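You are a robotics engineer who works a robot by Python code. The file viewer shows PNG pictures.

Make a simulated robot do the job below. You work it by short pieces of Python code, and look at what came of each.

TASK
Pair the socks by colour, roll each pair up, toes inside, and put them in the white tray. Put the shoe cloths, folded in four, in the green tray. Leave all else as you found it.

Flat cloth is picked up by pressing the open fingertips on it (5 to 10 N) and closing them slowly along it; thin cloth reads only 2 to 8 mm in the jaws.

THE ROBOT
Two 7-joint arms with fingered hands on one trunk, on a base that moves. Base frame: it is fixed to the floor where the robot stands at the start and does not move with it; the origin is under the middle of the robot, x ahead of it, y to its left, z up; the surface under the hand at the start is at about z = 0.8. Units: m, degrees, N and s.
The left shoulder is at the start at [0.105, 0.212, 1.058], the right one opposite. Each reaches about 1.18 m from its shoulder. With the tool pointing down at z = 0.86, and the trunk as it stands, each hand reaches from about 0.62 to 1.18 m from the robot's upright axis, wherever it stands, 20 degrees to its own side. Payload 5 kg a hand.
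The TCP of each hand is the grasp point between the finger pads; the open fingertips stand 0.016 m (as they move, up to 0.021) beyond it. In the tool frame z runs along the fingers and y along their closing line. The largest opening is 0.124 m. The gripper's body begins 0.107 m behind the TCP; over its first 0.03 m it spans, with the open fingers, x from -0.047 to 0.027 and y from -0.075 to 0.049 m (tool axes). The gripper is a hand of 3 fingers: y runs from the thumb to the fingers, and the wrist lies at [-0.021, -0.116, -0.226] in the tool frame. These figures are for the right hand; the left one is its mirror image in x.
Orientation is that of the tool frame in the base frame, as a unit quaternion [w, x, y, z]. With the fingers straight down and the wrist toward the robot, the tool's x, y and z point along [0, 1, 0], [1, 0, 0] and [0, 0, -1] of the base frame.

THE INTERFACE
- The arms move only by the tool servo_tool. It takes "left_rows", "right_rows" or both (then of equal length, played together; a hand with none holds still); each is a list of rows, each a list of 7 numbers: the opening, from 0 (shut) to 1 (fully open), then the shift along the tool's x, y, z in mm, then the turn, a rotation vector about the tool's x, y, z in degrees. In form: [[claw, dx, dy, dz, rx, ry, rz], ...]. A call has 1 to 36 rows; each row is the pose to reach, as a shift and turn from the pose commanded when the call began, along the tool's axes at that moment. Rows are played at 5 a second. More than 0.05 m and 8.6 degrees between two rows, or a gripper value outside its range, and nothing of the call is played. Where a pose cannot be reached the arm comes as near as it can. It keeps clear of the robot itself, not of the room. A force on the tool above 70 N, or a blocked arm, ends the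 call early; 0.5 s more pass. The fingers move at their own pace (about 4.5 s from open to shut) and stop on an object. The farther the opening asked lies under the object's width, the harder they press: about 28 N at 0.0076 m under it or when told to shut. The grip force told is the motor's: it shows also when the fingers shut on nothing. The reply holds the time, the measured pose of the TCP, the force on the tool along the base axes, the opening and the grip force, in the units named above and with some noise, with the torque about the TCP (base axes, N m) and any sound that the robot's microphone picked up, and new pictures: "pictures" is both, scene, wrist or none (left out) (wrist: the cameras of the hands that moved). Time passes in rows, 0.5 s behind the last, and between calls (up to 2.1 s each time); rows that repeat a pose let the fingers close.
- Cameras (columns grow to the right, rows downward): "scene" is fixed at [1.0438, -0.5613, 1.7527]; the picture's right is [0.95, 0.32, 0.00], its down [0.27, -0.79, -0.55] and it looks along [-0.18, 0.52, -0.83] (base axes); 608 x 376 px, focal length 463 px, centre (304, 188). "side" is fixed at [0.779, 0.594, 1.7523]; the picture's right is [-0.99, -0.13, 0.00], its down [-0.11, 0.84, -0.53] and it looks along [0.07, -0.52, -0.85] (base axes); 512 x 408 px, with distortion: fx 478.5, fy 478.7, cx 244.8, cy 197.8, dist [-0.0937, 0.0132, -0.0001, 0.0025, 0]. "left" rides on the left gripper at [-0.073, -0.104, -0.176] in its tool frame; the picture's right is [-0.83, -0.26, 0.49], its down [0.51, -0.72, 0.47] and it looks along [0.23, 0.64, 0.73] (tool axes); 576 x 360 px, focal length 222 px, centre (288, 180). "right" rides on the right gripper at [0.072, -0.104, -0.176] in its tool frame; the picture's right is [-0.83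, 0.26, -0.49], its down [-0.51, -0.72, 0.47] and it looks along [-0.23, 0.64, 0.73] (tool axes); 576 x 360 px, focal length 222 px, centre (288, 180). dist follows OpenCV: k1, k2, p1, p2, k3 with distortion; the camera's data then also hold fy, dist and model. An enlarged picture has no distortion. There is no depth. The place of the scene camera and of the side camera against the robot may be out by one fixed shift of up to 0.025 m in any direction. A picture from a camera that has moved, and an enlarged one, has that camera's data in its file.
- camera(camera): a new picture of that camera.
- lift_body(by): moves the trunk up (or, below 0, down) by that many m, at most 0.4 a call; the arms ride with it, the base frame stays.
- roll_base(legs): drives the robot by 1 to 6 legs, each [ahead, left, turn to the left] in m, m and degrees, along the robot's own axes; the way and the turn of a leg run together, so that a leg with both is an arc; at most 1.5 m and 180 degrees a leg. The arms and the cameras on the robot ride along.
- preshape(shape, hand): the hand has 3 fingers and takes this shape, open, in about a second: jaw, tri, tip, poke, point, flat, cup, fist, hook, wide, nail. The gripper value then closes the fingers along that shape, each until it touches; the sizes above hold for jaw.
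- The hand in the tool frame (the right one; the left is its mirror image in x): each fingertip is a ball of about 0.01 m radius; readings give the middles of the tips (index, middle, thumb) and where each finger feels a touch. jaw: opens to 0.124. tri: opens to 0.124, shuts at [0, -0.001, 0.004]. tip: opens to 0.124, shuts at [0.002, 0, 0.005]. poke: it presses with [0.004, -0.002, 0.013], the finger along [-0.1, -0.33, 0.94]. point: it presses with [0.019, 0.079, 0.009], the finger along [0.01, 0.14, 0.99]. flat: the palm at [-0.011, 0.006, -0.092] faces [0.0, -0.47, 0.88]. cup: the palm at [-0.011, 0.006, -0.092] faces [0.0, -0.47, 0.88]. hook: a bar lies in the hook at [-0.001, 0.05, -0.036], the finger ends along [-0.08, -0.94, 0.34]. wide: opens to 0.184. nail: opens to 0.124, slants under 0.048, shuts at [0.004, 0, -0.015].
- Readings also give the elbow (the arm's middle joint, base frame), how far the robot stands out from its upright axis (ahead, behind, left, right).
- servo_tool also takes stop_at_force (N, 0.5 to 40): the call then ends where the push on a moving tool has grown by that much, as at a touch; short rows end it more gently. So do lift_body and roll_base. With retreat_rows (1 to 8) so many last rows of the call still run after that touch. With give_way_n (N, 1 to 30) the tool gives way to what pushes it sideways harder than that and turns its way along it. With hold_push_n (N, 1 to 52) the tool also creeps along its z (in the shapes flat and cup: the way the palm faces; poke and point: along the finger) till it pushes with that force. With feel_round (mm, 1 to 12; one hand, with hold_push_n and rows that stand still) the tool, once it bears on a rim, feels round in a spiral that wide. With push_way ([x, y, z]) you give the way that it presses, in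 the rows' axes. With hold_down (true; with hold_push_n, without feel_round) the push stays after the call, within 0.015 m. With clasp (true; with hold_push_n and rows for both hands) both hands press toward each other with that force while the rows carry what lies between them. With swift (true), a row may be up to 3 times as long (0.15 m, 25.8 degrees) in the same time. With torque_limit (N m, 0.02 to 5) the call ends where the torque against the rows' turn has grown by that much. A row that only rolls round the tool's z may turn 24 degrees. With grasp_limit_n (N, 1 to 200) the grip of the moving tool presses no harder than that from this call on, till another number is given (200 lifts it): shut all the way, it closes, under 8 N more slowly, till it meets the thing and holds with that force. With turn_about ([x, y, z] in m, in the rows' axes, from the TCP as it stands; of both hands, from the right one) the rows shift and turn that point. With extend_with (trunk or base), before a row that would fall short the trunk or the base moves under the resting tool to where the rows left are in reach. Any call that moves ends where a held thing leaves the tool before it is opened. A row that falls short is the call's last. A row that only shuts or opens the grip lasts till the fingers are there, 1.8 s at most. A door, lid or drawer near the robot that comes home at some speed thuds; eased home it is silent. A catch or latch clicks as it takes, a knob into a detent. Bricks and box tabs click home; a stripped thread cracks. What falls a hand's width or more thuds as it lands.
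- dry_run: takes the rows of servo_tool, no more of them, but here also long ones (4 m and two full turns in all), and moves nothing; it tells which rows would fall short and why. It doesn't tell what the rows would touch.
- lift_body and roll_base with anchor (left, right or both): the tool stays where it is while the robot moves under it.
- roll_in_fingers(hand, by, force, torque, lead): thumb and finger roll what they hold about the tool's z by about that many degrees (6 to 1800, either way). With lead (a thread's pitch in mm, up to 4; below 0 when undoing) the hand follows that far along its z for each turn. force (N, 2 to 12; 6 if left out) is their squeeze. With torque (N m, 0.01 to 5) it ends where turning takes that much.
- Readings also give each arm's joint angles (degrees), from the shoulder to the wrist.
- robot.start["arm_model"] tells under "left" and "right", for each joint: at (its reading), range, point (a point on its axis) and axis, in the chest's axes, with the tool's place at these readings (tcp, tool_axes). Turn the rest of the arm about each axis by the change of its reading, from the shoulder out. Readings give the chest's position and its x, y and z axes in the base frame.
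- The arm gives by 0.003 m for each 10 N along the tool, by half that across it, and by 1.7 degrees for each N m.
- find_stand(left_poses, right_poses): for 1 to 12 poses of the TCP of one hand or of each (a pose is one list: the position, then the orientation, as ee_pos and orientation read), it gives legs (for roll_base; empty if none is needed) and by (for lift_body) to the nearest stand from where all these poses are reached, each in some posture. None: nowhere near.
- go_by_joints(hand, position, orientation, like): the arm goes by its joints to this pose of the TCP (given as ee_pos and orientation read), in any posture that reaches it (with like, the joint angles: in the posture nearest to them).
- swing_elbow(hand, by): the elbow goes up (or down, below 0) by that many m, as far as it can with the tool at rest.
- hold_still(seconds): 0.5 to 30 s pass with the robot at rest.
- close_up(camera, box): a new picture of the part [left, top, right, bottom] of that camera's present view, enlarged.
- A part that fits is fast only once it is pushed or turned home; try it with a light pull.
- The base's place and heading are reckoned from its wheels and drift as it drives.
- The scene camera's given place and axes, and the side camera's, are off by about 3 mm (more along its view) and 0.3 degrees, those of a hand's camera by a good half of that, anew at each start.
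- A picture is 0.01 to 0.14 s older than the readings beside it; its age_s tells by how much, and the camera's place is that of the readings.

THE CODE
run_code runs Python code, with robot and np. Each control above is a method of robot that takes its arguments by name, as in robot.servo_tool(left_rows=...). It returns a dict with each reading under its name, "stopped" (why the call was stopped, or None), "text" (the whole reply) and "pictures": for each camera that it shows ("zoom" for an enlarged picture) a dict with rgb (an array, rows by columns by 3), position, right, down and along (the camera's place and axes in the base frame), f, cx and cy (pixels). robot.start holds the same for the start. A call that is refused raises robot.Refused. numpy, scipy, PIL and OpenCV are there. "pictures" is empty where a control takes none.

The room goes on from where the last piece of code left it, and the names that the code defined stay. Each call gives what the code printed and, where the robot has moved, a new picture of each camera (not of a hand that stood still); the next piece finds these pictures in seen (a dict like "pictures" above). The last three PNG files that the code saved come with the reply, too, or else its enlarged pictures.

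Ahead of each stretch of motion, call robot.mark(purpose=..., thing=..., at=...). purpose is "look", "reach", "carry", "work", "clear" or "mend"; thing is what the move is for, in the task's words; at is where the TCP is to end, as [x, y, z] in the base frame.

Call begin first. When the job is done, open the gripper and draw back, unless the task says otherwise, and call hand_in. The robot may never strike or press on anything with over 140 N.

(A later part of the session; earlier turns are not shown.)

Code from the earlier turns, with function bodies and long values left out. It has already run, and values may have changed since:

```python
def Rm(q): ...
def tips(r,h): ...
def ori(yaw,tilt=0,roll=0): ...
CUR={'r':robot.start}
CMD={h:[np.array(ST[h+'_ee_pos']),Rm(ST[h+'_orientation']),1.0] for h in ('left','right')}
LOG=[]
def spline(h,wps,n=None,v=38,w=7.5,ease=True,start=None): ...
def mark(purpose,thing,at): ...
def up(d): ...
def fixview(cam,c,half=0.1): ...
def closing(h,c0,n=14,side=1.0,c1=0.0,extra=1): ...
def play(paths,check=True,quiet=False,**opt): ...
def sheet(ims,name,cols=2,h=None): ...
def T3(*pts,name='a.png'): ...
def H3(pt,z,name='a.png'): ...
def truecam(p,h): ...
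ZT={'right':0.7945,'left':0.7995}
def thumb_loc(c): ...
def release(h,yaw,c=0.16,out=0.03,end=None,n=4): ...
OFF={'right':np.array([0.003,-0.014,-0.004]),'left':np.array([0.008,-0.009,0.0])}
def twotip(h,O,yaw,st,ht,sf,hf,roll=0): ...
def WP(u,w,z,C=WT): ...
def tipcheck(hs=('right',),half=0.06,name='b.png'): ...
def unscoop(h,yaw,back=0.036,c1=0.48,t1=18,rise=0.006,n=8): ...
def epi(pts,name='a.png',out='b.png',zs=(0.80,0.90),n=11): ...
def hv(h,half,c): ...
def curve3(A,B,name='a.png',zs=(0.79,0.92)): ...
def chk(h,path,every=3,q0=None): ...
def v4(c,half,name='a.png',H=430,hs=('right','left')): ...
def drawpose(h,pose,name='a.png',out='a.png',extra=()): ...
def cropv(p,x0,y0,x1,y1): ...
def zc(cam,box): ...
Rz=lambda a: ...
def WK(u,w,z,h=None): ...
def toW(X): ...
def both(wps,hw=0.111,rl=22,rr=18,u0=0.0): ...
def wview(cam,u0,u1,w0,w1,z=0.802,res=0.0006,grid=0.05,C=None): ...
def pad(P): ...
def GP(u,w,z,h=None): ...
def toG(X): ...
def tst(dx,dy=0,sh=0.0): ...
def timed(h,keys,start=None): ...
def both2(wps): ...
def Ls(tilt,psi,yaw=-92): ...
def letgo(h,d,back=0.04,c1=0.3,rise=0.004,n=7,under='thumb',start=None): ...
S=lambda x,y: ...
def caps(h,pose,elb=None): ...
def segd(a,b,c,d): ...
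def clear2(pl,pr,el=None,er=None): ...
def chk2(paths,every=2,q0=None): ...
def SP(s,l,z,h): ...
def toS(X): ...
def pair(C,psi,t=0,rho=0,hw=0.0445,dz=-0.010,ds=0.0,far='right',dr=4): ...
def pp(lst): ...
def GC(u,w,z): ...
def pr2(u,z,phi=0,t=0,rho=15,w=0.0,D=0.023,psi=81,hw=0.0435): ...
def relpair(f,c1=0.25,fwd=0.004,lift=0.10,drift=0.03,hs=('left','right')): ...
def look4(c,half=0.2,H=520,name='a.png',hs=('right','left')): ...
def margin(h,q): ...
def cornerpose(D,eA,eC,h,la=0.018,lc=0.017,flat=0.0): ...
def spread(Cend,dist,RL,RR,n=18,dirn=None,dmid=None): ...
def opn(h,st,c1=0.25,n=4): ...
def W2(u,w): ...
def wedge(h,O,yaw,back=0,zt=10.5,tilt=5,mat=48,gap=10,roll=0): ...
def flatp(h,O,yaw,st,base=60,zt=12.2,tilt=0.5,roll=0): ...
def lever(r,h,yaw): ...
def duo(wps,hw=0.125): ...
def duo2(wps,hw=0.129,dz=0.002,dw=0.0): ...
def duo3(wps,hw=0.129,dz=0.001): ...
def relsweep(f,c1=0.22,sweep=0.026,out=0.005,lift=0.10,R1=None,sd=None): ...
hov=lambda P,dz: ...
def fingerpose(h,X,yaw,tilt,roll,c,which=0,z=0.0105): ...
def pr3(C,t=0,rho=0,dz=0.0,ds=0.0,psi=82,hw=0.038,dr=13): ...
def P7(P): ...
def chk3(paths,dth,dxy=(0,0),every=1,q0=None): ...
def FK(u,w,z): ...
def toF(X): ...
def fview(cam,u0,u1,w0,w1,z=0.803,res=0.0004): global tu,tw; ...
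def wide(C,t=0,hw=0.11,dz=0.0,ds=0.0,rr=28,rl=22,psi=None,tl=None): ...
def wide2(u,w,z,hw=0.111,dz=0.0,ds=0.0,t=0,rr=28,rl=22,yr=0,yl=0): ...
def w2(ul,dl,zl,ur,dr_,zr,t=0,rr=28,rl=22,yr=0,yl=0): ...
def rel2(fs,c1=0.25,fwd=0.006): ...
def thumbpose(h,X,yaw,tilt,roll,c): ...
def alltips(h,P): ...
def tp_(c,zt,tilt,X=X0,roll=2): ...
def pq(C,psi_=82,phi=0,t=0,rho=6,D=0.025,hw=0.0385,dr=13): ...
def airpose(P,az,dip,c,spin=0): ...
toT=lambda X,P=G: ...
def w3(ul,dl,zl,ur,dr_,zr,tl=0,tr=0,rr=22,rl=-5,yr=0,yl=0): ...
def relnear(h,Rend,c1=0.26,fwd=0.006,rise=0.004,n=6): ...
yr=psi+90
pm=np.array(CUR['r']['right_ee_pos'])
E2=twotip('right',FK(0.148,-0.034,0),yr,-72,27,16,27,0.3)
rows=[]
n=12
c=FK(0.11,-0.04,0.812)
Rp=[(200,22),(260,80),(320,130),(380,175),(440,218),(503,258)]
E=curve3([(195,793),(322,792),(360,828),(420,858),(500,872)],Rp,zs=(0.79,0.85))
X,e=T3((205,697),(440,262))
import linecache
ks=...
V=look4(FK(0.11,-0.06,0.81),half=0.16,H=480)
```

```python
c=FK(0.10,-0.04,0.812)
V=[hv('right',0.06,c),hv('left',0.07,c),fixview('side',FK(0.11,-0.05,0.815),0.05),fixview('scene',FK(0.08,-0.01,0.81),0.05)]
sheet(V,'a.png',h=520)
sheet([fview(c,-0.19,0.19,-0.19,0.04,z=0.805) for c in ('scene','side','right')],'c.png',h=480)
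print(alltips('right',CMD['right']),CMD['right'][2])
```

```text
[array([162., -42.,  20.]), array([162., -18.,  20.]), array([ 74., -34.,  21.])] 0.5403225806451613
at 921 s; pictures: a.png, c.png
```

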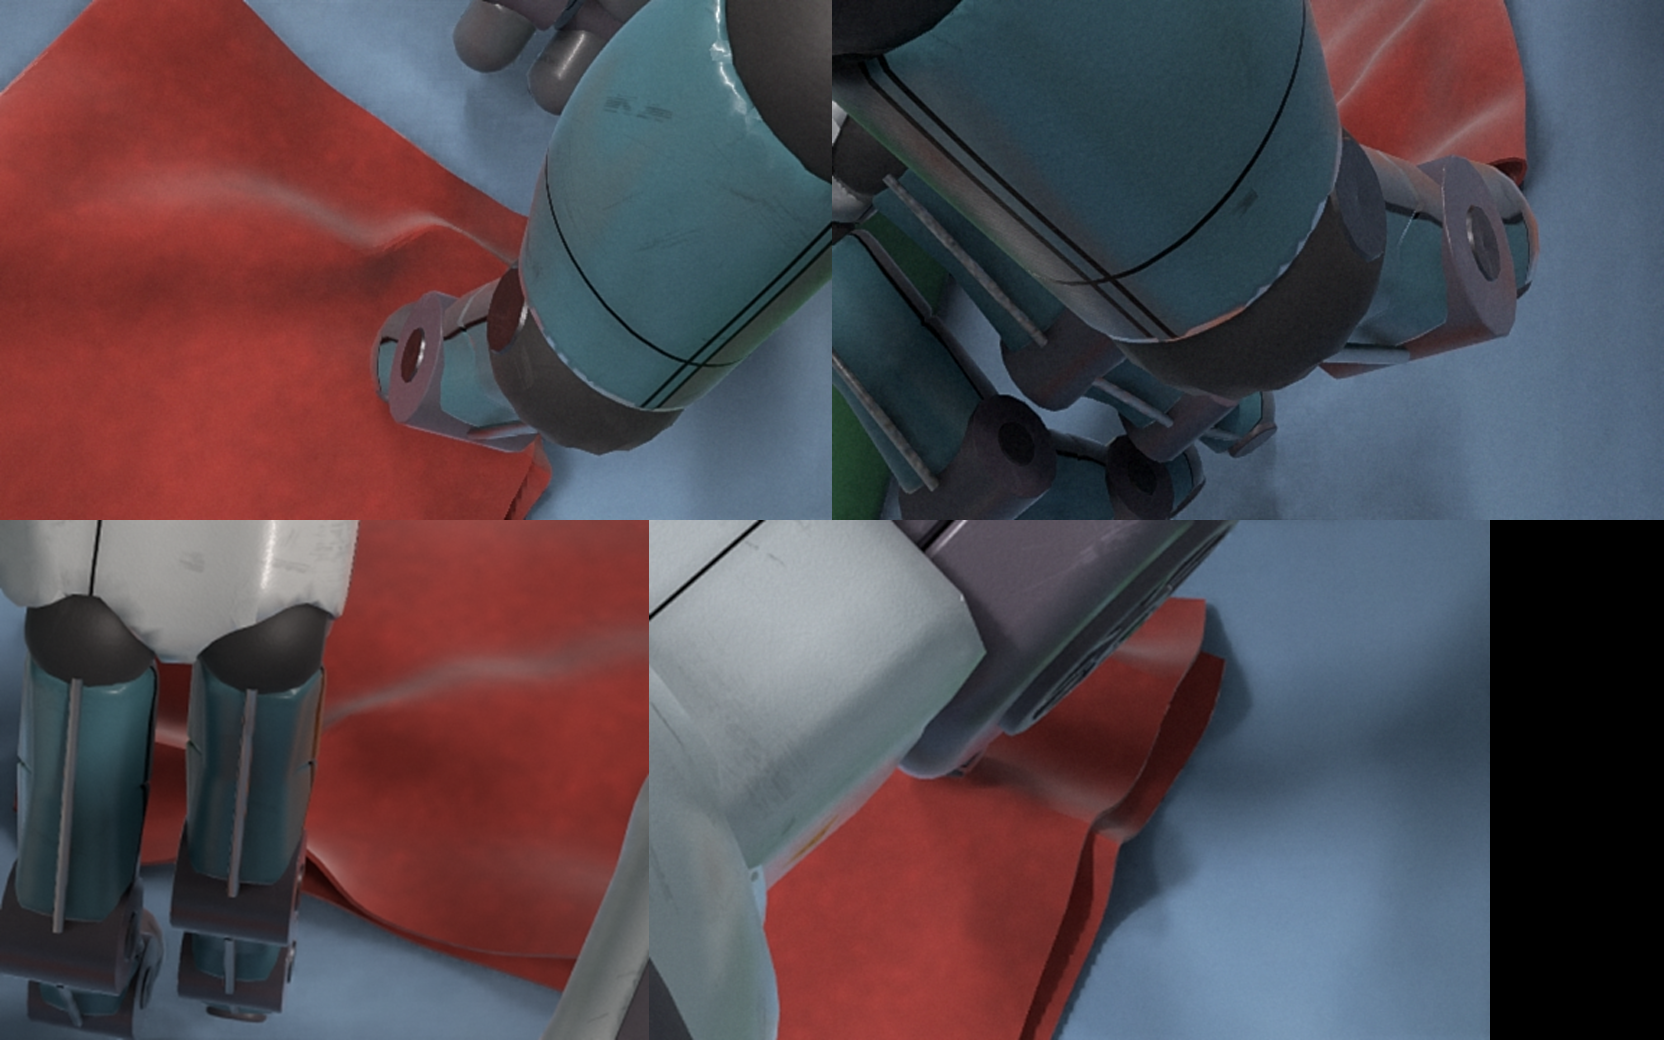

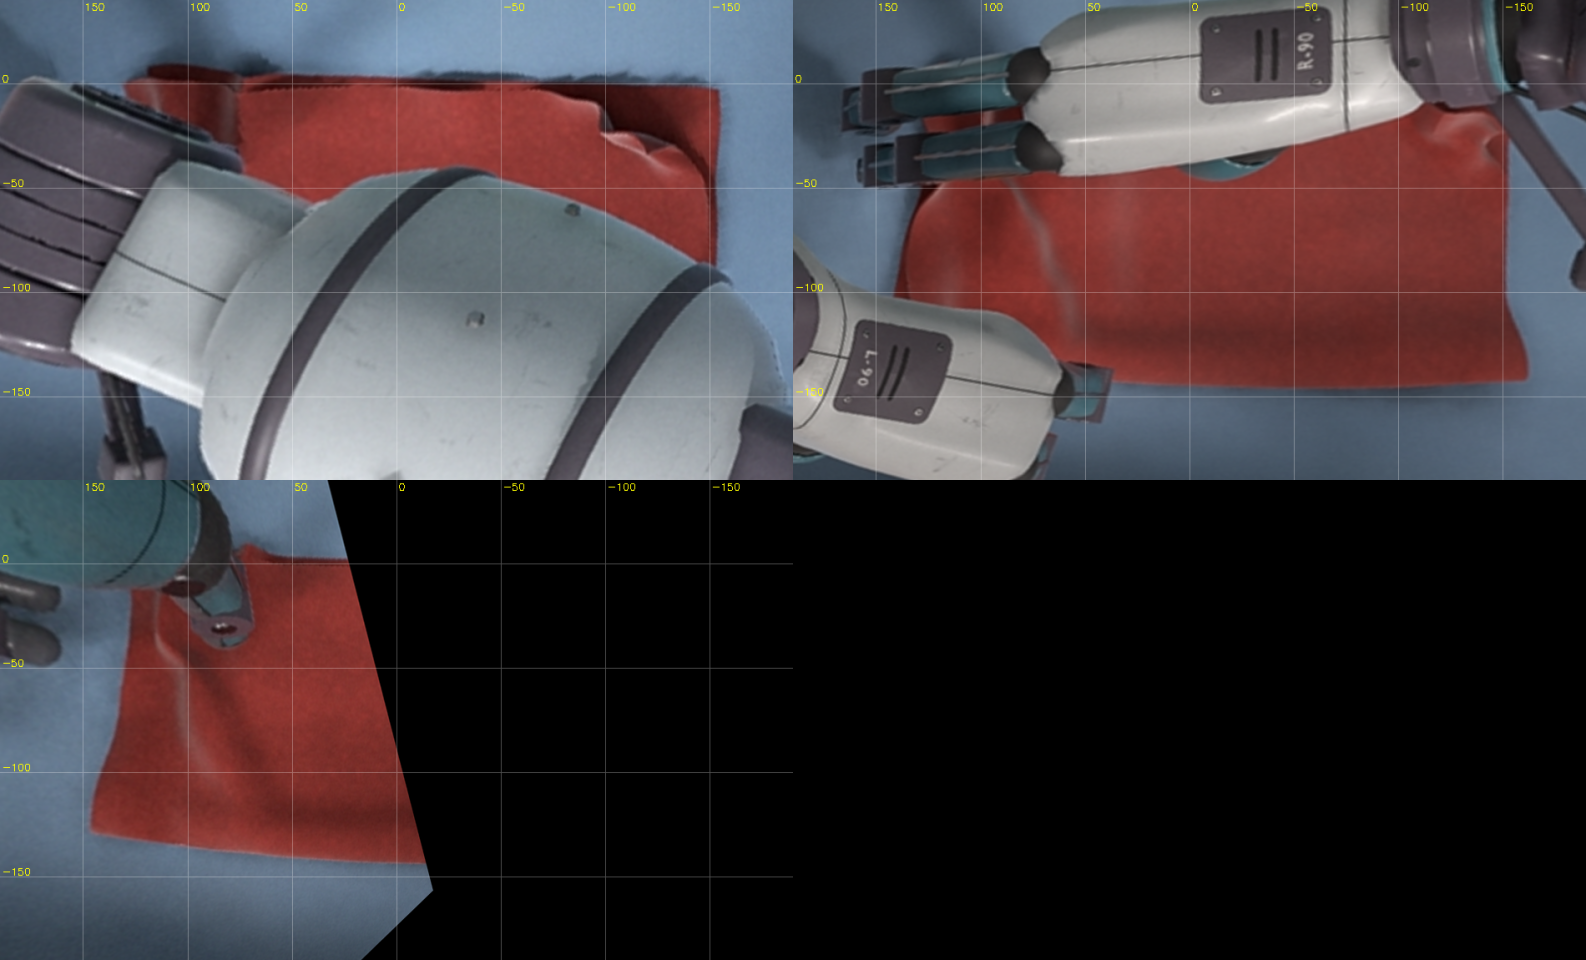

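```python
for i,r in enumerate(LOG[-45:]):
    F=np.array(r['right_contact_force'])
    if abs(F[2])>2 or i>38:
        R=Rm(r['right_orientation']); tl=np.degrees(np.arcsin(R[2,1]))
        print(i,r['time_s'],'w',r['right_width'],'F',F,'tilt',round(tl,1),'z',r['right_ee_pos'][2],(np.array(r['right_fingertips'])*1000).round().tolist(),'tipsz',(tips(r,'right')[:,2]*1000).round(1))
D=[(r['right_width'],*(np.array(r['right_fingertips'])[:,2]*1000)) for r in LOG if np.linalg.norm(r['right_contact_force'])<1.5 and r.get('right_shape','jaw')=='jaw']
D=np.array(D); 
for a in np.arange(0,0.125,0.008):
    m=(D[:,0]>=a)&(D[:,0]<a+0.008)
    if m.any(): print(round(a,3),m.sum(),D[m].mean(0).round(3))
print(LOG[-2]['text'])
```

```text
7 802.8 w 0.0564 F [-0.2 -0.6  5.3] tilt -2.3 z 0.8123 [[8.0, 36.0, 5.0], [-15.0, 37.0, 4.0], [-0.0, -39.0, 4.0]] tipsz [806.1 806.5 810. ]
8 806.3 w 0.0081 F [-3.3  0.7  6.8] tilt -1.7 z 0.8107 [[8.0, 12.0, 4.0], [-16.0, 10.0, 3.0], [1.0, -5.0, -0.0]] tipsz [806.3 806.7 811.2]
17 828.9 w 0.0685 F [-0.3 -1.4  7.9] tilt -1.1 z 0.8115 [[9.0, 44.0, 5.0], [-16.0, 43.0, 3.0], [0.0, -46.0, 3.0]] tipsz [805.4 807.4 809.8]
18 829.7 w 0.0698 F [-1.4 -0.5  7.6] tilt -0.1 z 0.8111 [[8.0, 46.0, 5.0], [-14.0, 44.0, 4.0], [0.0, -46.0, 3.0]] tipsz [805.9 806.7 808.6]
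19 833.5 w 0.0109 F [-1.1  1.4  8.6] tilt 0.1 z 0.8107 [[8.0, 15.0, 4.0], [-16.0, 14.0, 3.0], [1.0, -4.0, 0.0]] tipsz [806.6 807.3 810.5]
27 861.7 w 0.0422 F [ 1.2 -0.7  3.9] tilt 3.6 z 0.8144 [[8.0, 31.0, 5.0], [-16.0, 31.0, 5.0], [-0.0, -30.0, 3.0]] tipsz [811.  811.2 809.8]
28 865.0 w 0.0056 F [ 1.2 -1.4  8.2] tilt 1.3 z 0.8114 [[9.0, 12.0, 4.0], [-15.0, 7.0, 2.0], [1.0, -6.0, 0.0]] tipsz [807.5 809.2 810.8]
39 911.8 w 0.0564 F [ 0.1  0.1 -0.2] tilt -0.7 z 0.8407 [[8.0, 38.0, 4.0], [-16.0, 38.0, 6.0], [-0.0, -39.0, 4.0]] tipsz [836.1 834.5 837.5]
40 913.0 w 0.0564 F [-0.3  0.1 -0.2] tilt -0.2 z 0.8133 [[8.0, 38.0, 4.0], [-16.0, 38.0, 6.0], [-0.0, -39.0, 4.0]] tipsz [809.  807.5 809.8]
41 913.9 w 0.057 F [-0.7  0.3  8. ] tilt -0.5 z 0.8113 [[8.0, 38.0, 4.0], [-16.0, 38.0, 6.0], [0.0, -40.0, 3.0]] tipsz [806.8 805.4 808.9]
42 914.7 w 0.0567 F [-0.6  0.1  6.2] tilt -1.4 z 0.8117 [[8.0, 38.0, 4.0], [-16.0, 38.0, 6.0], [0.0, -40.0, 4.0]] tipsz [806.6 805.2 808.3]
43 918.2 w 0.0081 F [-1.4  1.6  8.5] tilt -1.8 z 0.8096 [[9.0, 11.0, 3.0], [-15.0, 10.0, 3.0], [-0.0, 0.0, -1.0]] tipsz [806.4 806.4 811. ]
44 921.1 w 0.0608 F [-0.1  0.   0.2] tilt -0.4 z 0.8221 [[9.0, 42.0, 5.0], [-16.0, 43.0, 5.0], [1.0, -43.0, 3.0]] tipsz [817.1 816.8 819.2]
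0.0 105 [3.000e-03 4.749e+00 3.030e+00 1.475e+00]
0.008 13 [0.009 4.438 3.938 1.854]
0.024 6 [0.028 5.183 4.75  3.65 ]
0.032 16 [0.036 4.906 4.794 3.856]
0.04 15 [0.043 5.153 4.913 3.44 ]
0.048 8 [0.053 5.2   4.85  3.588]
0.056 17 [0.058 4.565 4.871 3.788]
0.064 4 [0.068 5.15  4.775 4.25 ]
0.072 4 [0.076 5.3   4.55  3.05 ]
0.096 1 [0.1 4.7 5.7 2.8]
0.112 6 [0.116 4.4   4.833 1.5  ]
0.12 3 [0.124 3.9   5.1   2.2  ]
time_s: 918.2
left_ee_pos: [0.7969, 0.0704, 0.8987]
left_orientation: [0.215, 0.968, -0.115, 0.056]
left_contact_force: [0.0, -0.6, 0.1]
left_mean force: [0.0, -0.47, -0.06]
left_ft_torque: [0.07, 0.0, -0.02]
left_width: 0.0471
left_gripper_force: 0.1
left_shape: jaw
left_fingertips: [[-0.0092, 0.0335, 0.0052], [0.0156, 0.0336, 0.0051], [0.0, -0.0336, 0.003]]
left_joint angles: [119.5, 70.4, -107.1, 110.3, 149.9, -52.0, -99.4]
left_elbow: [0.493, 0.5171, 1.1872]
right_ee_pos: [0.9118, -0.0485, 0.8096]
right_orientation: [-0.004, 0.022, 1.0, -0.016]
right_contact_force: [-1.4, 1.6, 8.5]
right_mean force: [-1.06, 2.04, 8.28]
right_ft_torque: [0.13, 0.13, -0.02]
right_width: 0.0081
right_gripper_force: 27.6
right_shape: jaw
right_fingertips: [[0.0086, 0.0108, 0.0029], [-0.0151, 0.0105, 0.0028], [-0.0002, 0.0, -0.0014]]
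right_joint angles: [105.8, 28.4, -90.0, 93.6, 93.3, -52.1, -28.3]
right_elbow: [0.716, -0.5429, 1.092]
right joints allow a turn about the tool's z of: [130.0, -150.0]
trunk travel left (down, up): [-0.394, 0.17]
robot x, y, heading: [0.2168, -0.1323, -0.3]
stands out: [0.78, 0.27, 0.74, 0.48]
chest position: [0.2769, -0.1316, 1.2096]
chest axes: [[0.8658, -0.0065, -0.5003], [0.0075, 1.0, 0.0], [0.5003, -0.0037, 0.8658]]
at 921 s; pictures: none, as the robot has not moved
```

```python
c0=0.47
G=thumbpose('right',np.array([*FK(0.064,-0.034,0)[:2],ZT['right']-OFF['right'][2]+0.0150]),yr,-0.9,0.0,c0)
print(alltips('right',G))
mark('mend','red shoe cloth',G[0])
rows=spline('right',[(G[0]+up(0.004),G[1],c0),G],n=4)+[G]*3
r=play({'right':rows},hold_push_n=7); print(lever(r,'right',yr),[toF(a-OFF['right']) for a in tips(r,'right')],r['right_ft_torque'],r.get('right_mean force'))
c=FK(0.10,-0.04,0.812)
V=[hv('right',0.06,c),fixview('side',FK(0.11,-0.05,0.815),0.05),fixview('scene',FK(0.08,-0.01,0.81),0.05)]
sheet(V,'a.png',h=500)
```

```text
[array([143., -42.,  10.]), array([143., -18.,  10.]), array([ 64., -34.,  12.])]
t 923.0 stopped: None
  right [0.9114, -0.0446, 0.8111] w 0.0592 gf 0.0 F [0.2, 1.0, 7.2] q [105.0, 28.4, -88.9, 94.0, 92.5, -51.9, -28.2] elb [0.715, -0.5431, 1.086]
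   left_mean force: [-0.15, -0.6, -0.22] | right_mean force: [0.0, 0.71, 9.31] | right_touch: [[0.014, 0.0416, 0.016], -, -] | right joints allow a turn about the tool's z of: [130.0, -150.0]
(-12, 7.2) [array([143.7, -41.4,   8.8]), array([143.8, -17.6,   8.8]), array([ 63.9, -34. ,  11. ])] [-0.07, 0.09, 0.01] [0.0, 0.71, 9.31]
at 923 s; pictures: scene, right, side, a.png
```

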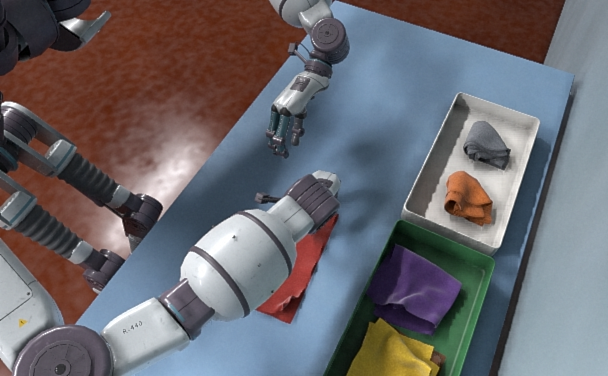

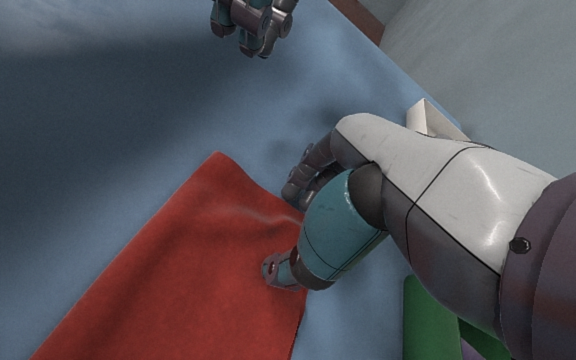

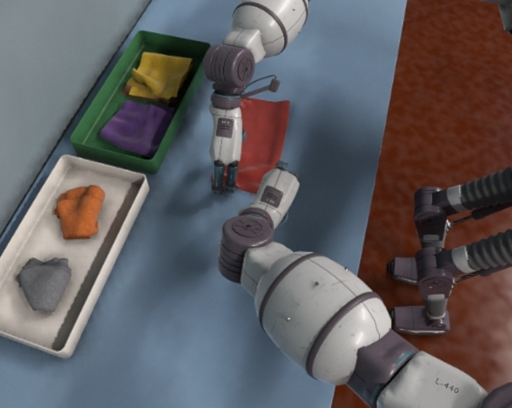

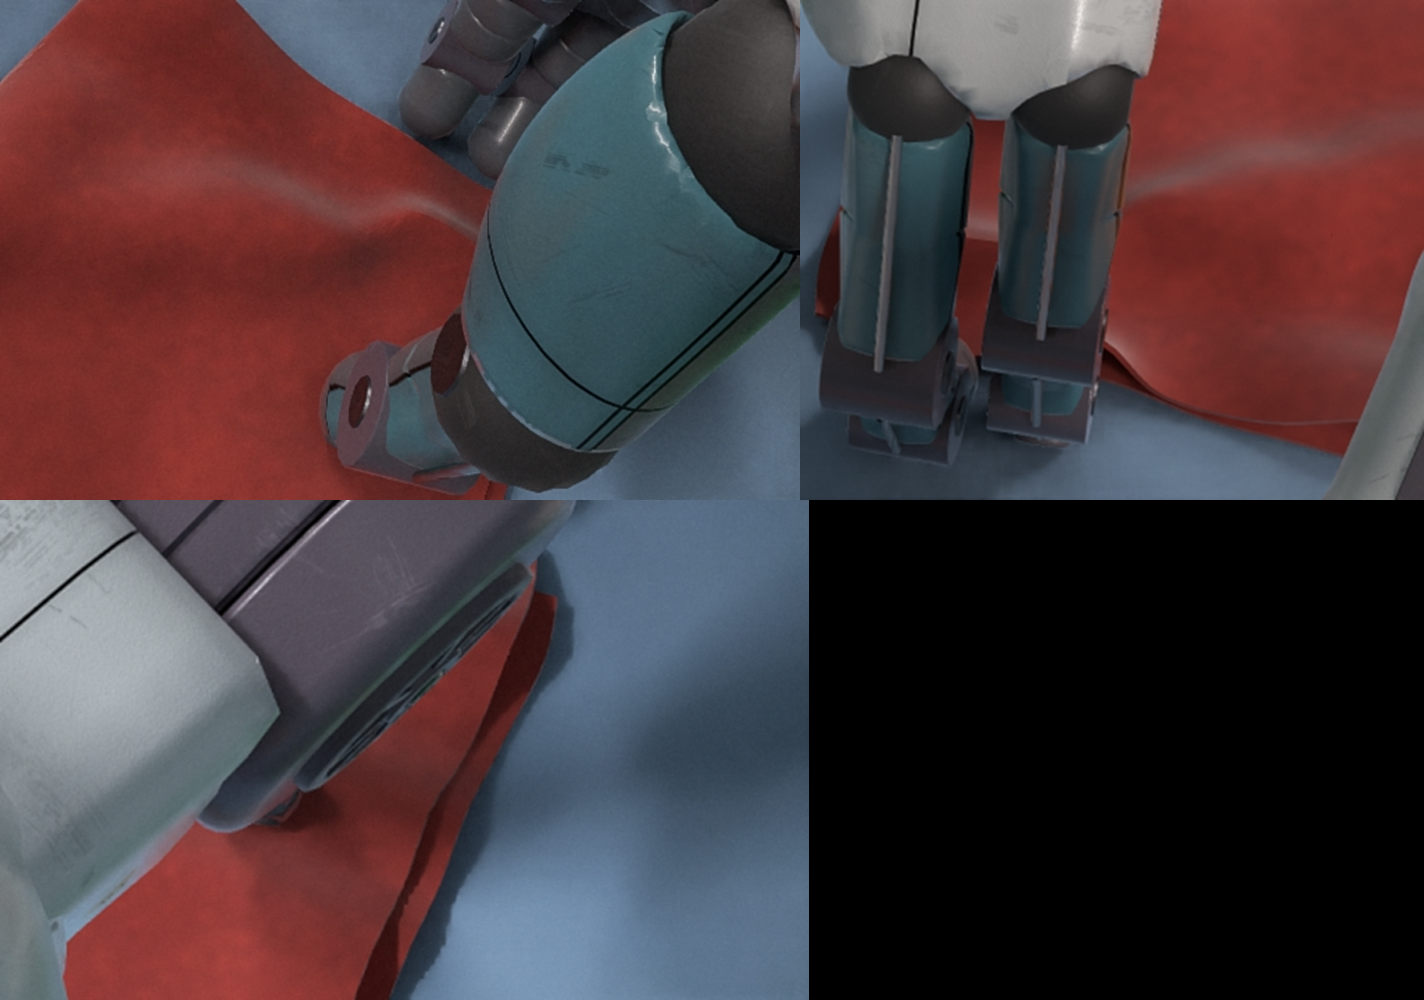

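```python
rows=closing('right',c0,n=8,side=-1,c1=0.2,extra=0)
rows=[(p,ori(yr,-1.0+0.2*(i+1)/8,0.7*min(1,(i+1)/2)),c) for i,(p,R,c) in enumerate(rows)]
mark('mend','red shoe cloth',rows[-1][0])
r=play({'right':rows},hold_push_n=7.5); print(lever(r,'right',yr),[toF(a-OFF['right']) for a in tips(r,'right')],r['right_ft_torque'])
c=FK(0.09,-0.04,0.815)
V=[hv('right',0.06,c),fixview('side',FK(0.10,-0.05,0.815),0.05),fixview('scene',FK(0.06,-0.01,0.81),0.06)]
sheet(V,'a.png',h=500)
```

```text
t 925.1 stopped: None
  right [0.9103, -0.0602, 0.8117] w 0.0232 gf 0.0 F [0.6, 2.8, 12.0] q [104.5, 30.0, -88.3, 94.5, 93.5, -52.6, -29.5] elb [0.709, -0.5549, 1.0851]
   right_touch: [[0.0128, 0.0233, 0.0175], -, -] | right joints allow a turn about the tool's z of: [180.0, -150.0]
(-13, 12.0) [array([111.8, -42.1,   9.9]), array([111.3, -18. ,   9.7]), array([ 67. , -33.3,  11.2])] [-0.12, -0.03, -0.08]
at 925 s; pictures: scene, right, side, a.png
```

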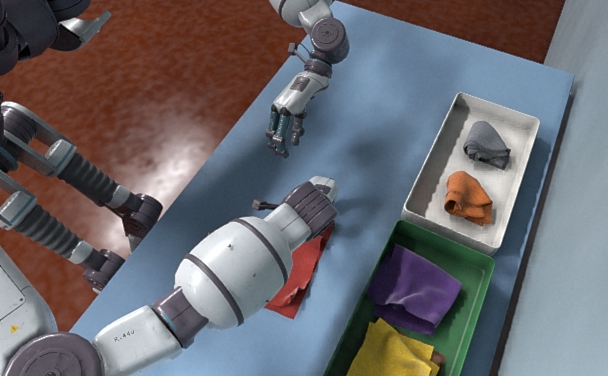

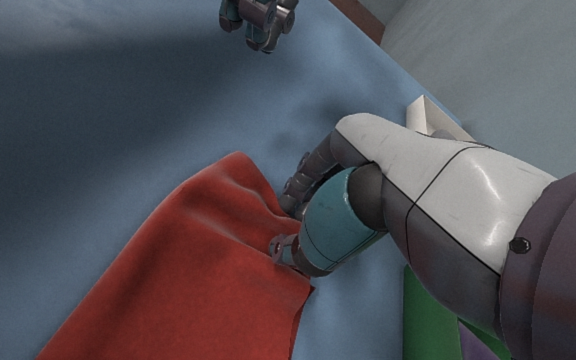

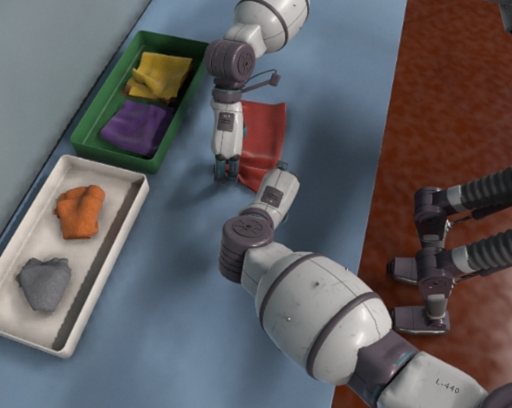

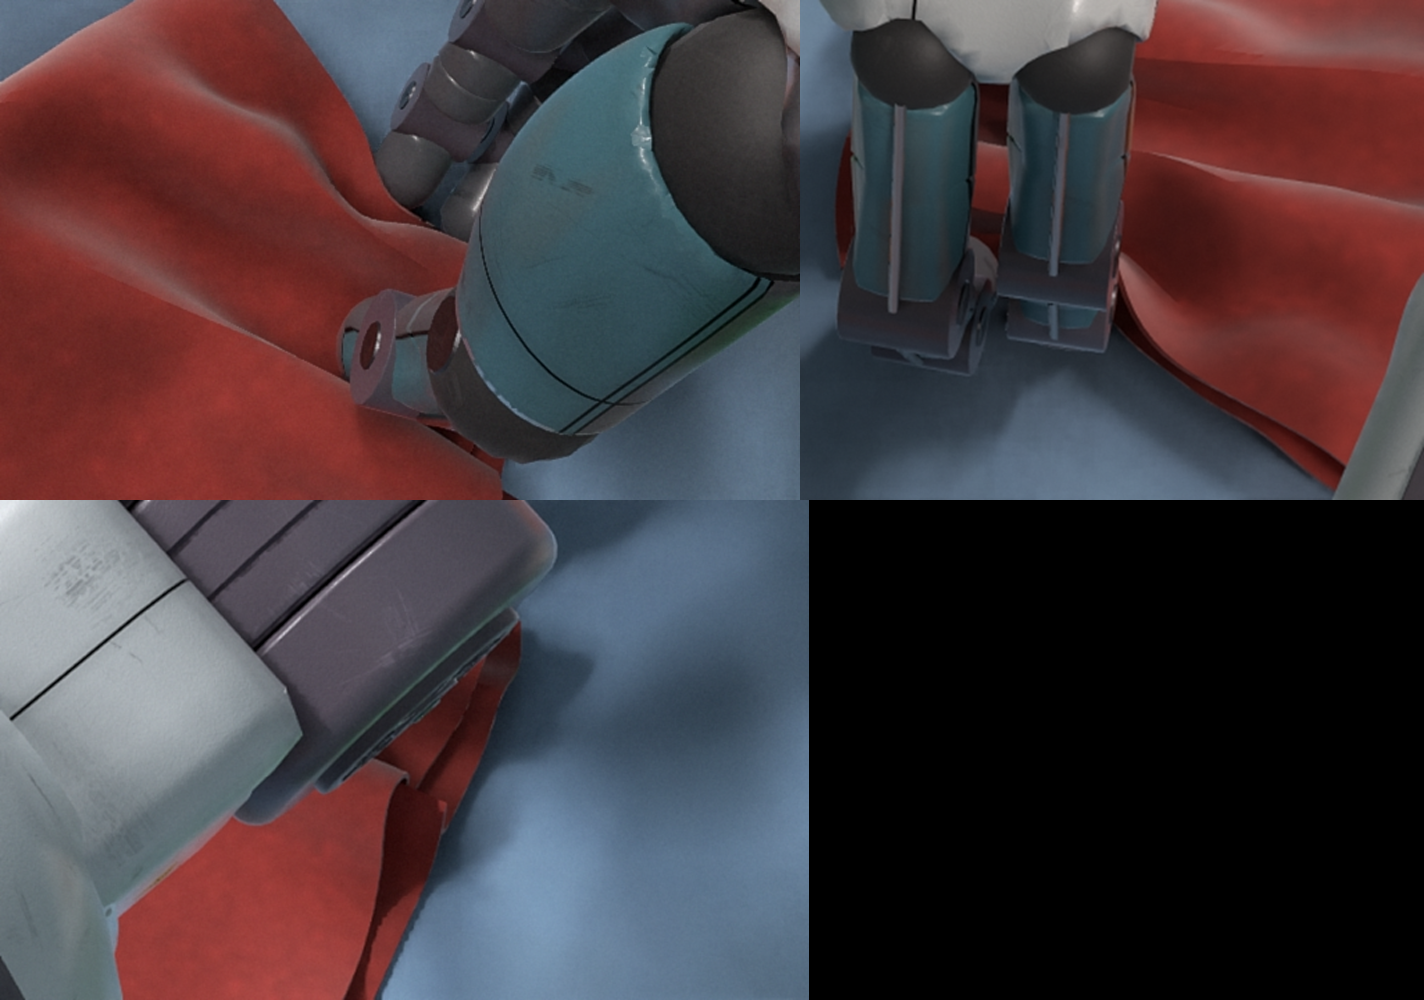

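```python
sheet([fview(c,-0.19,0.19,-0.19,0.04,z=0.805) for c in ('scene','side','right')],'c.png',h=480)
V=[hv('right',0.03,FK(0.06,-0.035,0.815)),hv('right',0.03,FK(0.05,0.0,0.81)),fixview('scene',FK(0.055,0.0,0.81),0.03),fixview('side',FK(0.06,-0.06,0.815),0.035)]
sheet(V,'b.png',h=500)
print(CUR['r']['text'])
```

```text
time_s: 925.1
left_ee_pos: [0.7967, 0.0708, 0.8987]
left_orientation: [0.215, 0.968, -0.115, 0.056]
left_contact_force: [0.0, -0.4, -0.3]
left_ft_torque: [-0.01, 0.01, -0.03]
left_width: 0.0471
left_gripper_force: 0.2
left_shape: jaw
left_fingertips: [[-0.0092, 0.0335, 0.0052], [0.0156, 0.0336, 0.0051], [0.0, -0.0336, 0.003]]
left_joint angles: [119.5, 70.4, -107.1, 110.3, 149.9, -52.0, -99.4]
left_elbow: [0.493, 0.5171, 1.1872]
right_ee_pos: [0.9103, -0.0602, 0.8117]
right_orientation: [-0.005, 0.022, 1.0, -0.008]
right_contact_force: [0.6, 2.8, 12.0]
right_ft_torque: [-0.12, -0.03, -0.08]
right_width: 0.0232
right_gripper_force: 0.0
right_shape: jaw
right_fingertips: [[0.0079, 0.0227, 0.0045], [-0.0162, 0.0223, 0.0045], [-0.001, -0.0221, 0.0038]]
right_touch: [[0.0128, 0.0233, 0.0175], -, -]
right_joint angles: [104.5, 30.0, -88.3, 94.5, 93.5, -52.6, -29.5]
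right_elbow: [0.709, -0.5549, 1.0851]
right joints allow a turn about the tool's z of: [180.0, -150.0]
trunk travel left (down, up): [-0.394, 0.17]
robot x, y, heading: [0.2168, -0.1323, -0.3]
stands out: [0.78, 0.27, 0.74, 0.5]
chest position: [0.2766, -0.1315, 1.2096]
chest axes: [[0.866, -0.0064, -0.5001], [0.0073, 1.0, -0.0002], [0.5, -0.0035, 0.866]]
at 925 s; pictures: c.png, b.png
```

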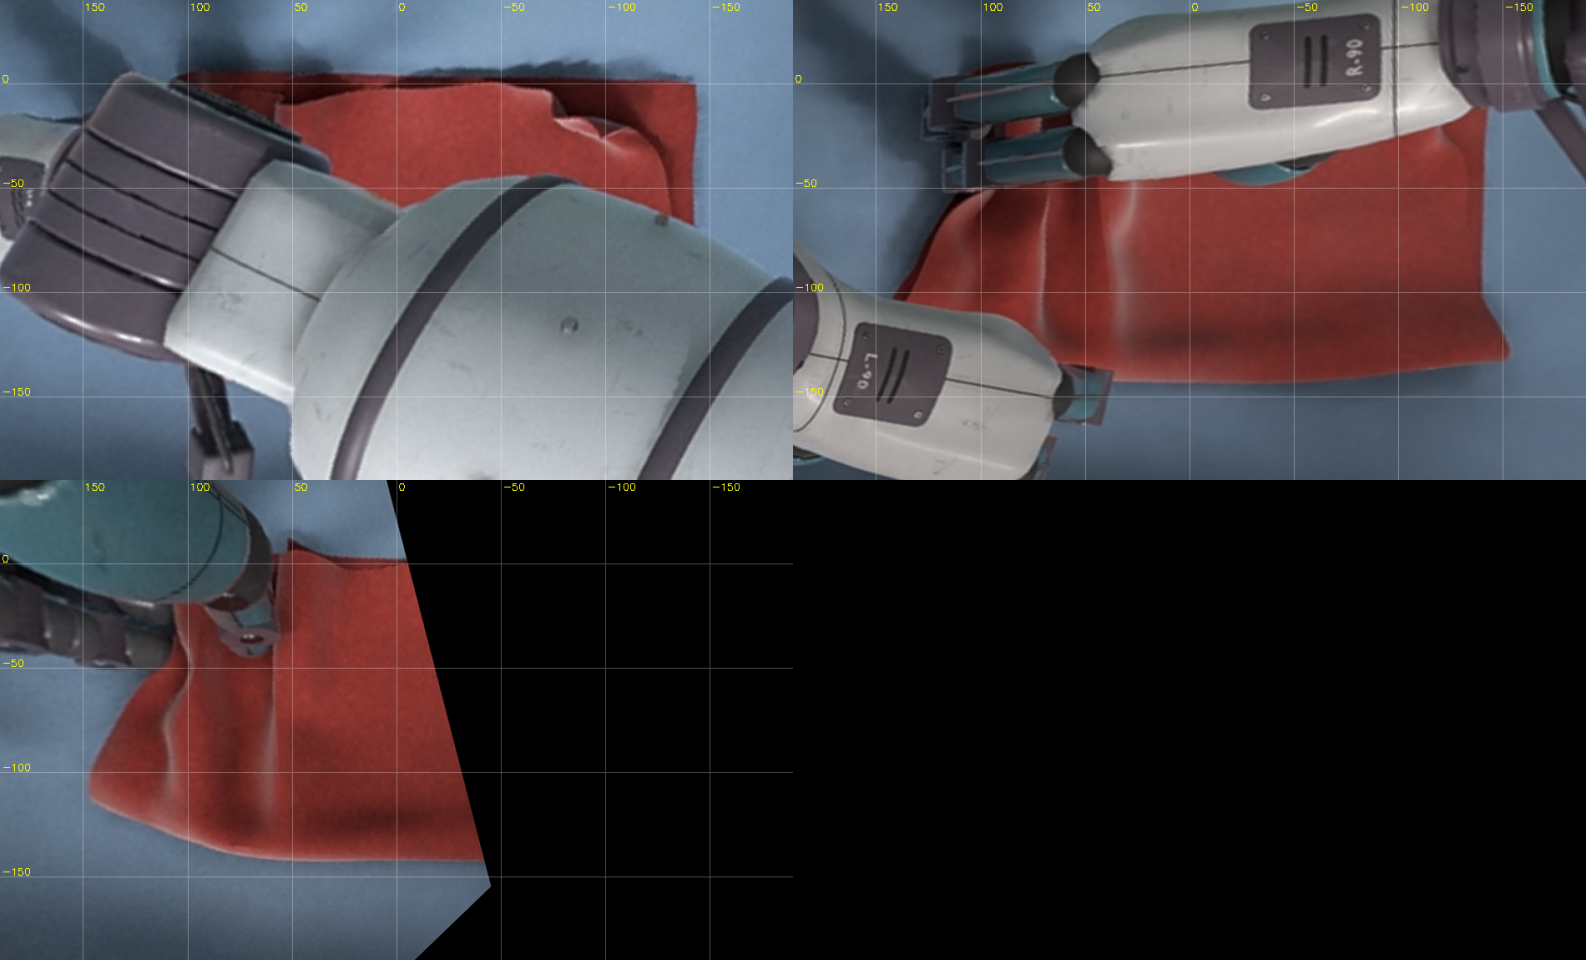

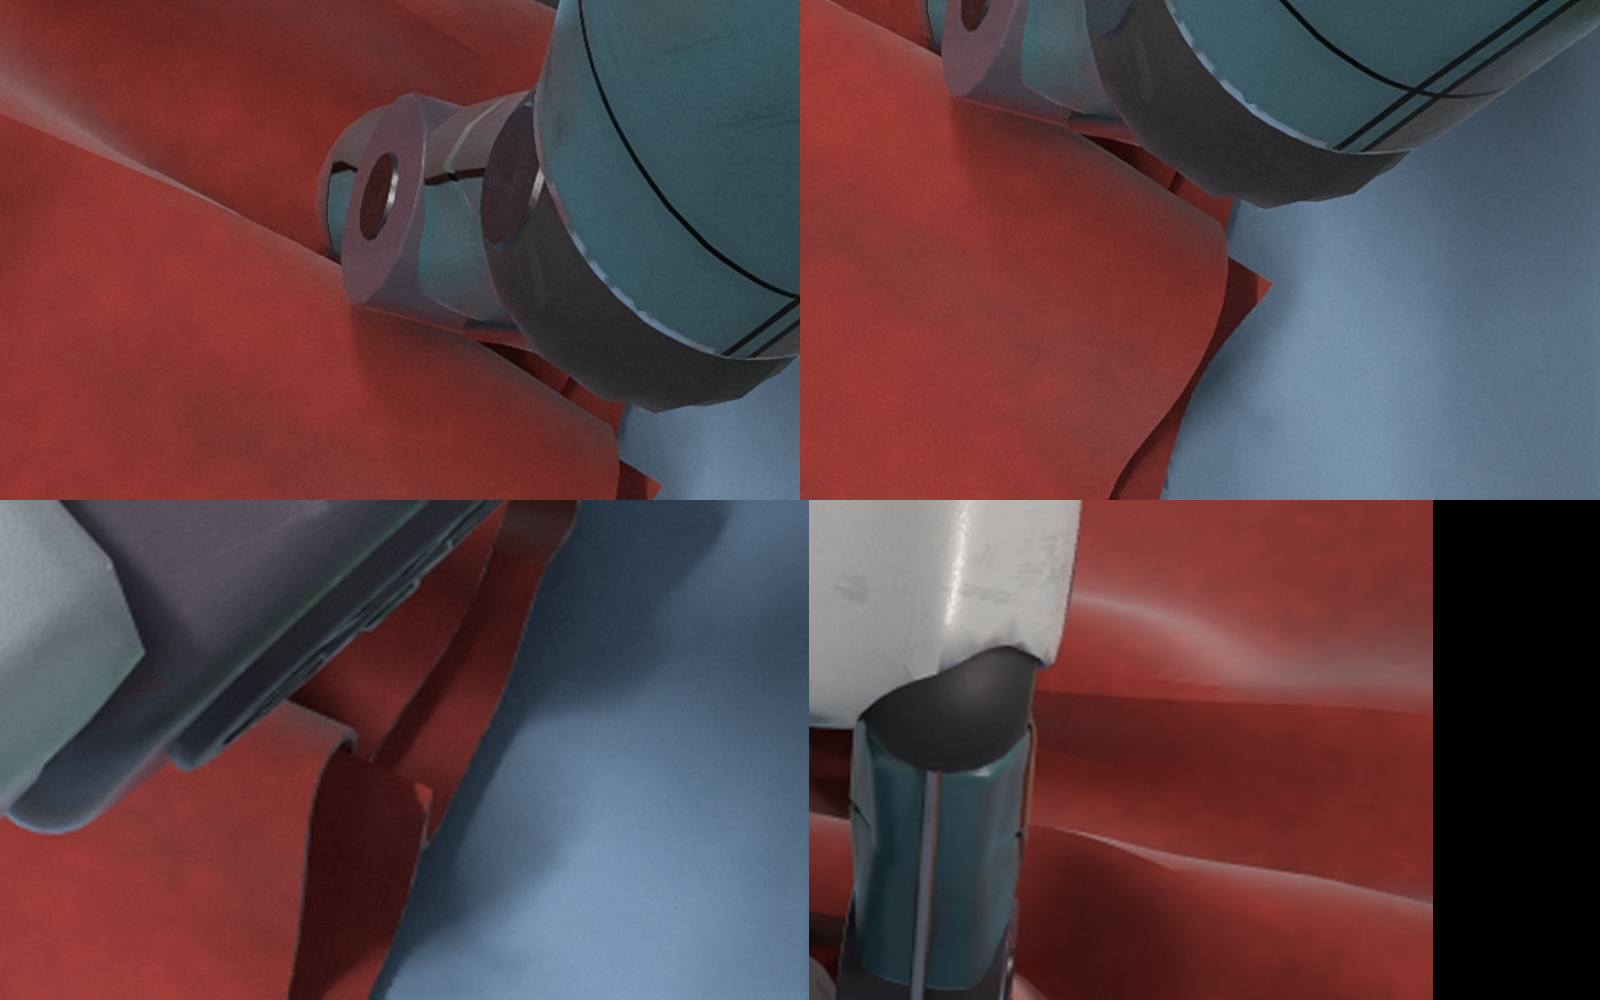

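```python
rows=closing('right',0.2,n=8,side=0,extra=2)
rows=[(p+up(0.0006),ori(yr,-0.9+0.5*min(1,(i+1)/8),0.7),c) for i,(p,R,c) in enumerate(rows)]
mark('mend','red shoe cloth',rows[-1][0])
r=play({'right':rows},hold_push_n=7); print(lever(r,'right',yr),[toF(a-OFF['right']) for a in tips(r,'right')],r['right_fingertips'])
c=FK(0.085,-0.04,0.815)
V=[hv('right',0.06,c),fixview('side',FK(0.09,-0.05,0.815),0.05),fixview('scene',FK(0.06,-0.01,0.81),0.06),hv('left',0.07,c)]
sheet(V,'a.png',h=500)
```

```text
t 927.5 stopped: None
  right [0.9098, -0.0617, 0.8104] w 0.0077 gf 28.0 F [0.1, -0.4, 6.7] q [104.0, 30.3, -87.9, 94.5, 93.8, -52.4, -30.1] elb [0.7069, -0.5571, 1.0819]
   left_mean force: [-0.17, -0.59, -0.26] | right_mean force: [0.23, -0.7, 7.58] | right joints allow a turn about the tool's z of: [180.0, -150.0]
(6, 6.7) [array([ 99.7, -44.6,  10. ]), array([100.5, -19.4,   9.1]), array([ 79.3, -34.8,  10.9])] [[0.0099, 0.0121, 0.0034], [-0.0153, 0.0129, 0.0041], [0.0001, -0.0083, 0.0026]]
at 928 s; pictures: scene, right, side, a.png
```

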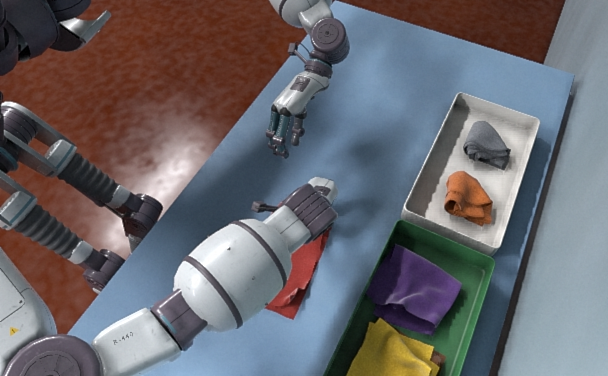

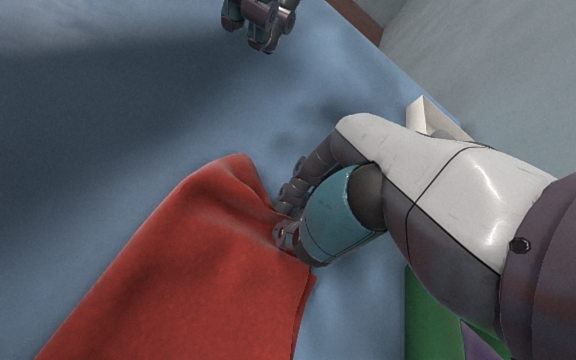

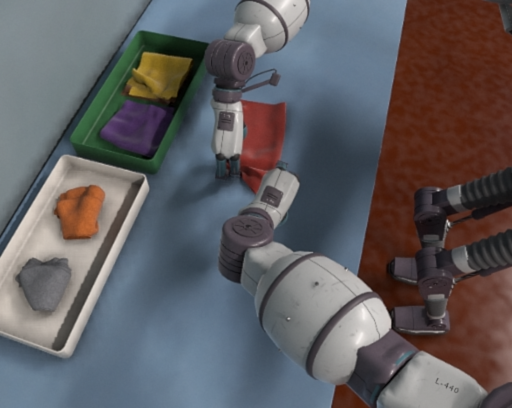

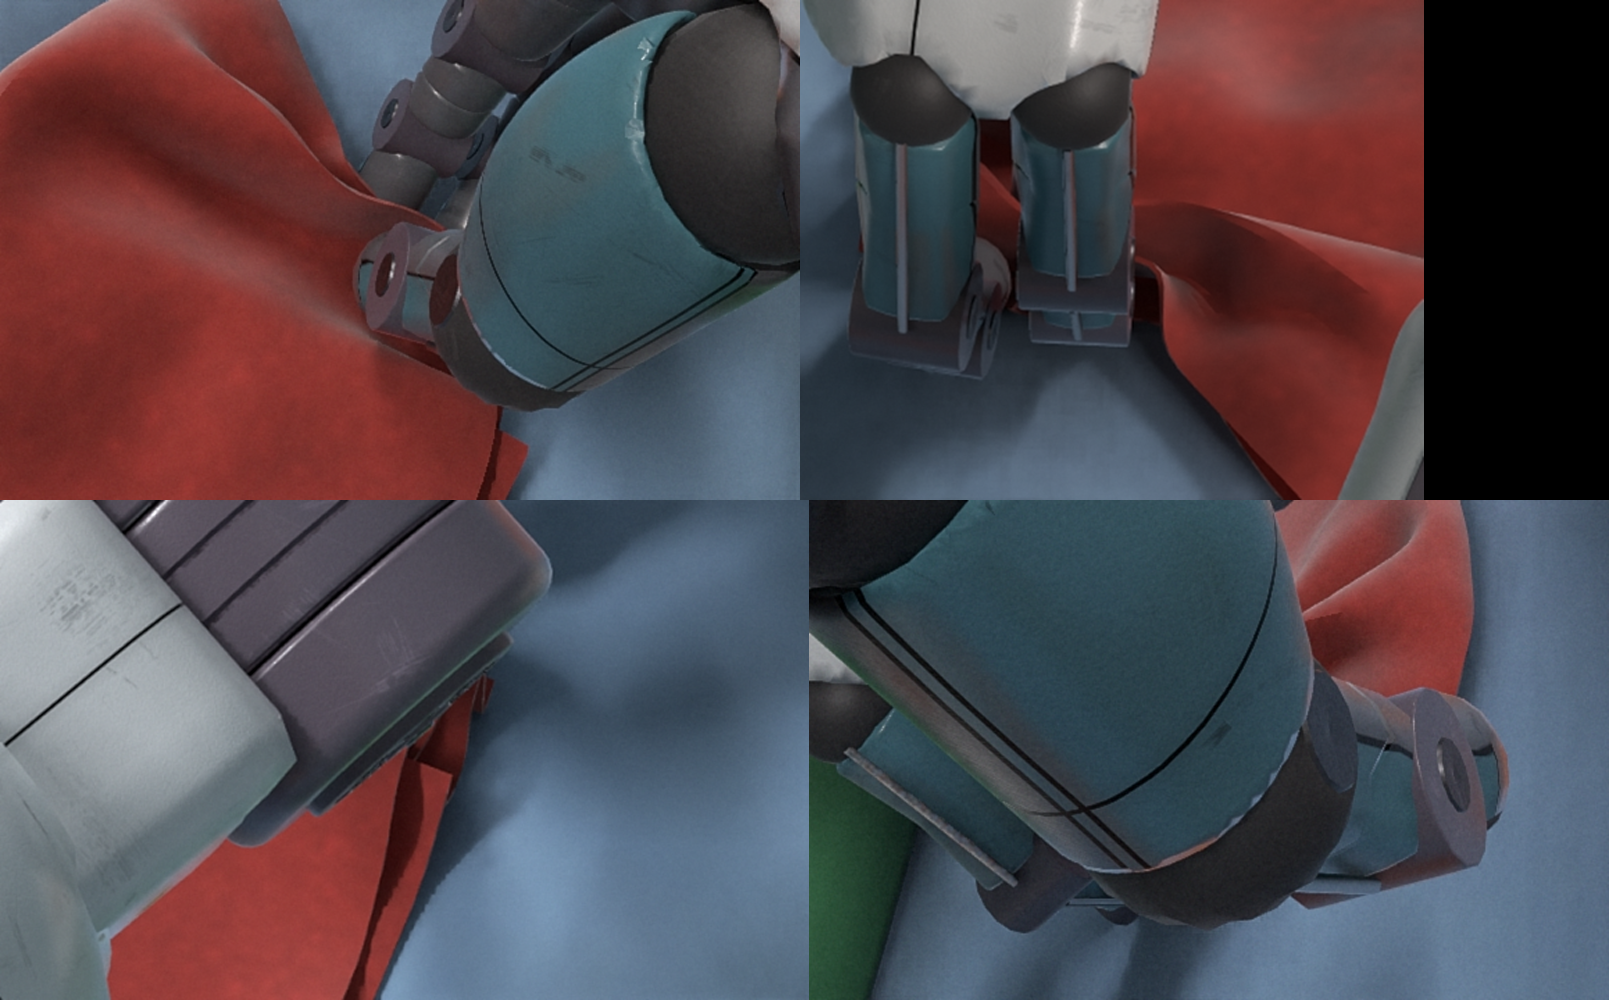

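```python
V=[fixview('side',FK(0.10,-0.05,0.812),0.025),hv('right',0.03,FK(0.095,-0.055,0.815)),fixview('scene',FK(0.08,0.0,0.81),0.028),fixview('side',FK(0.115,-0.08,0.812),0.035)]
def gam(p,g=0.6):
    q=dict(p); q['rgb']=(255*(p['rgb']/255.)**g).astype(np.uint8); return q
sheet([gam(v) for v in V],'a.png',h=520)
sheet([fview(c,-0.19,0.19,-0.19,0.04,z=0.805) for c in ('scene','side','right')],'c.png',h=480)
```

```text
at 928 s; pictures: a.png, c.png
```

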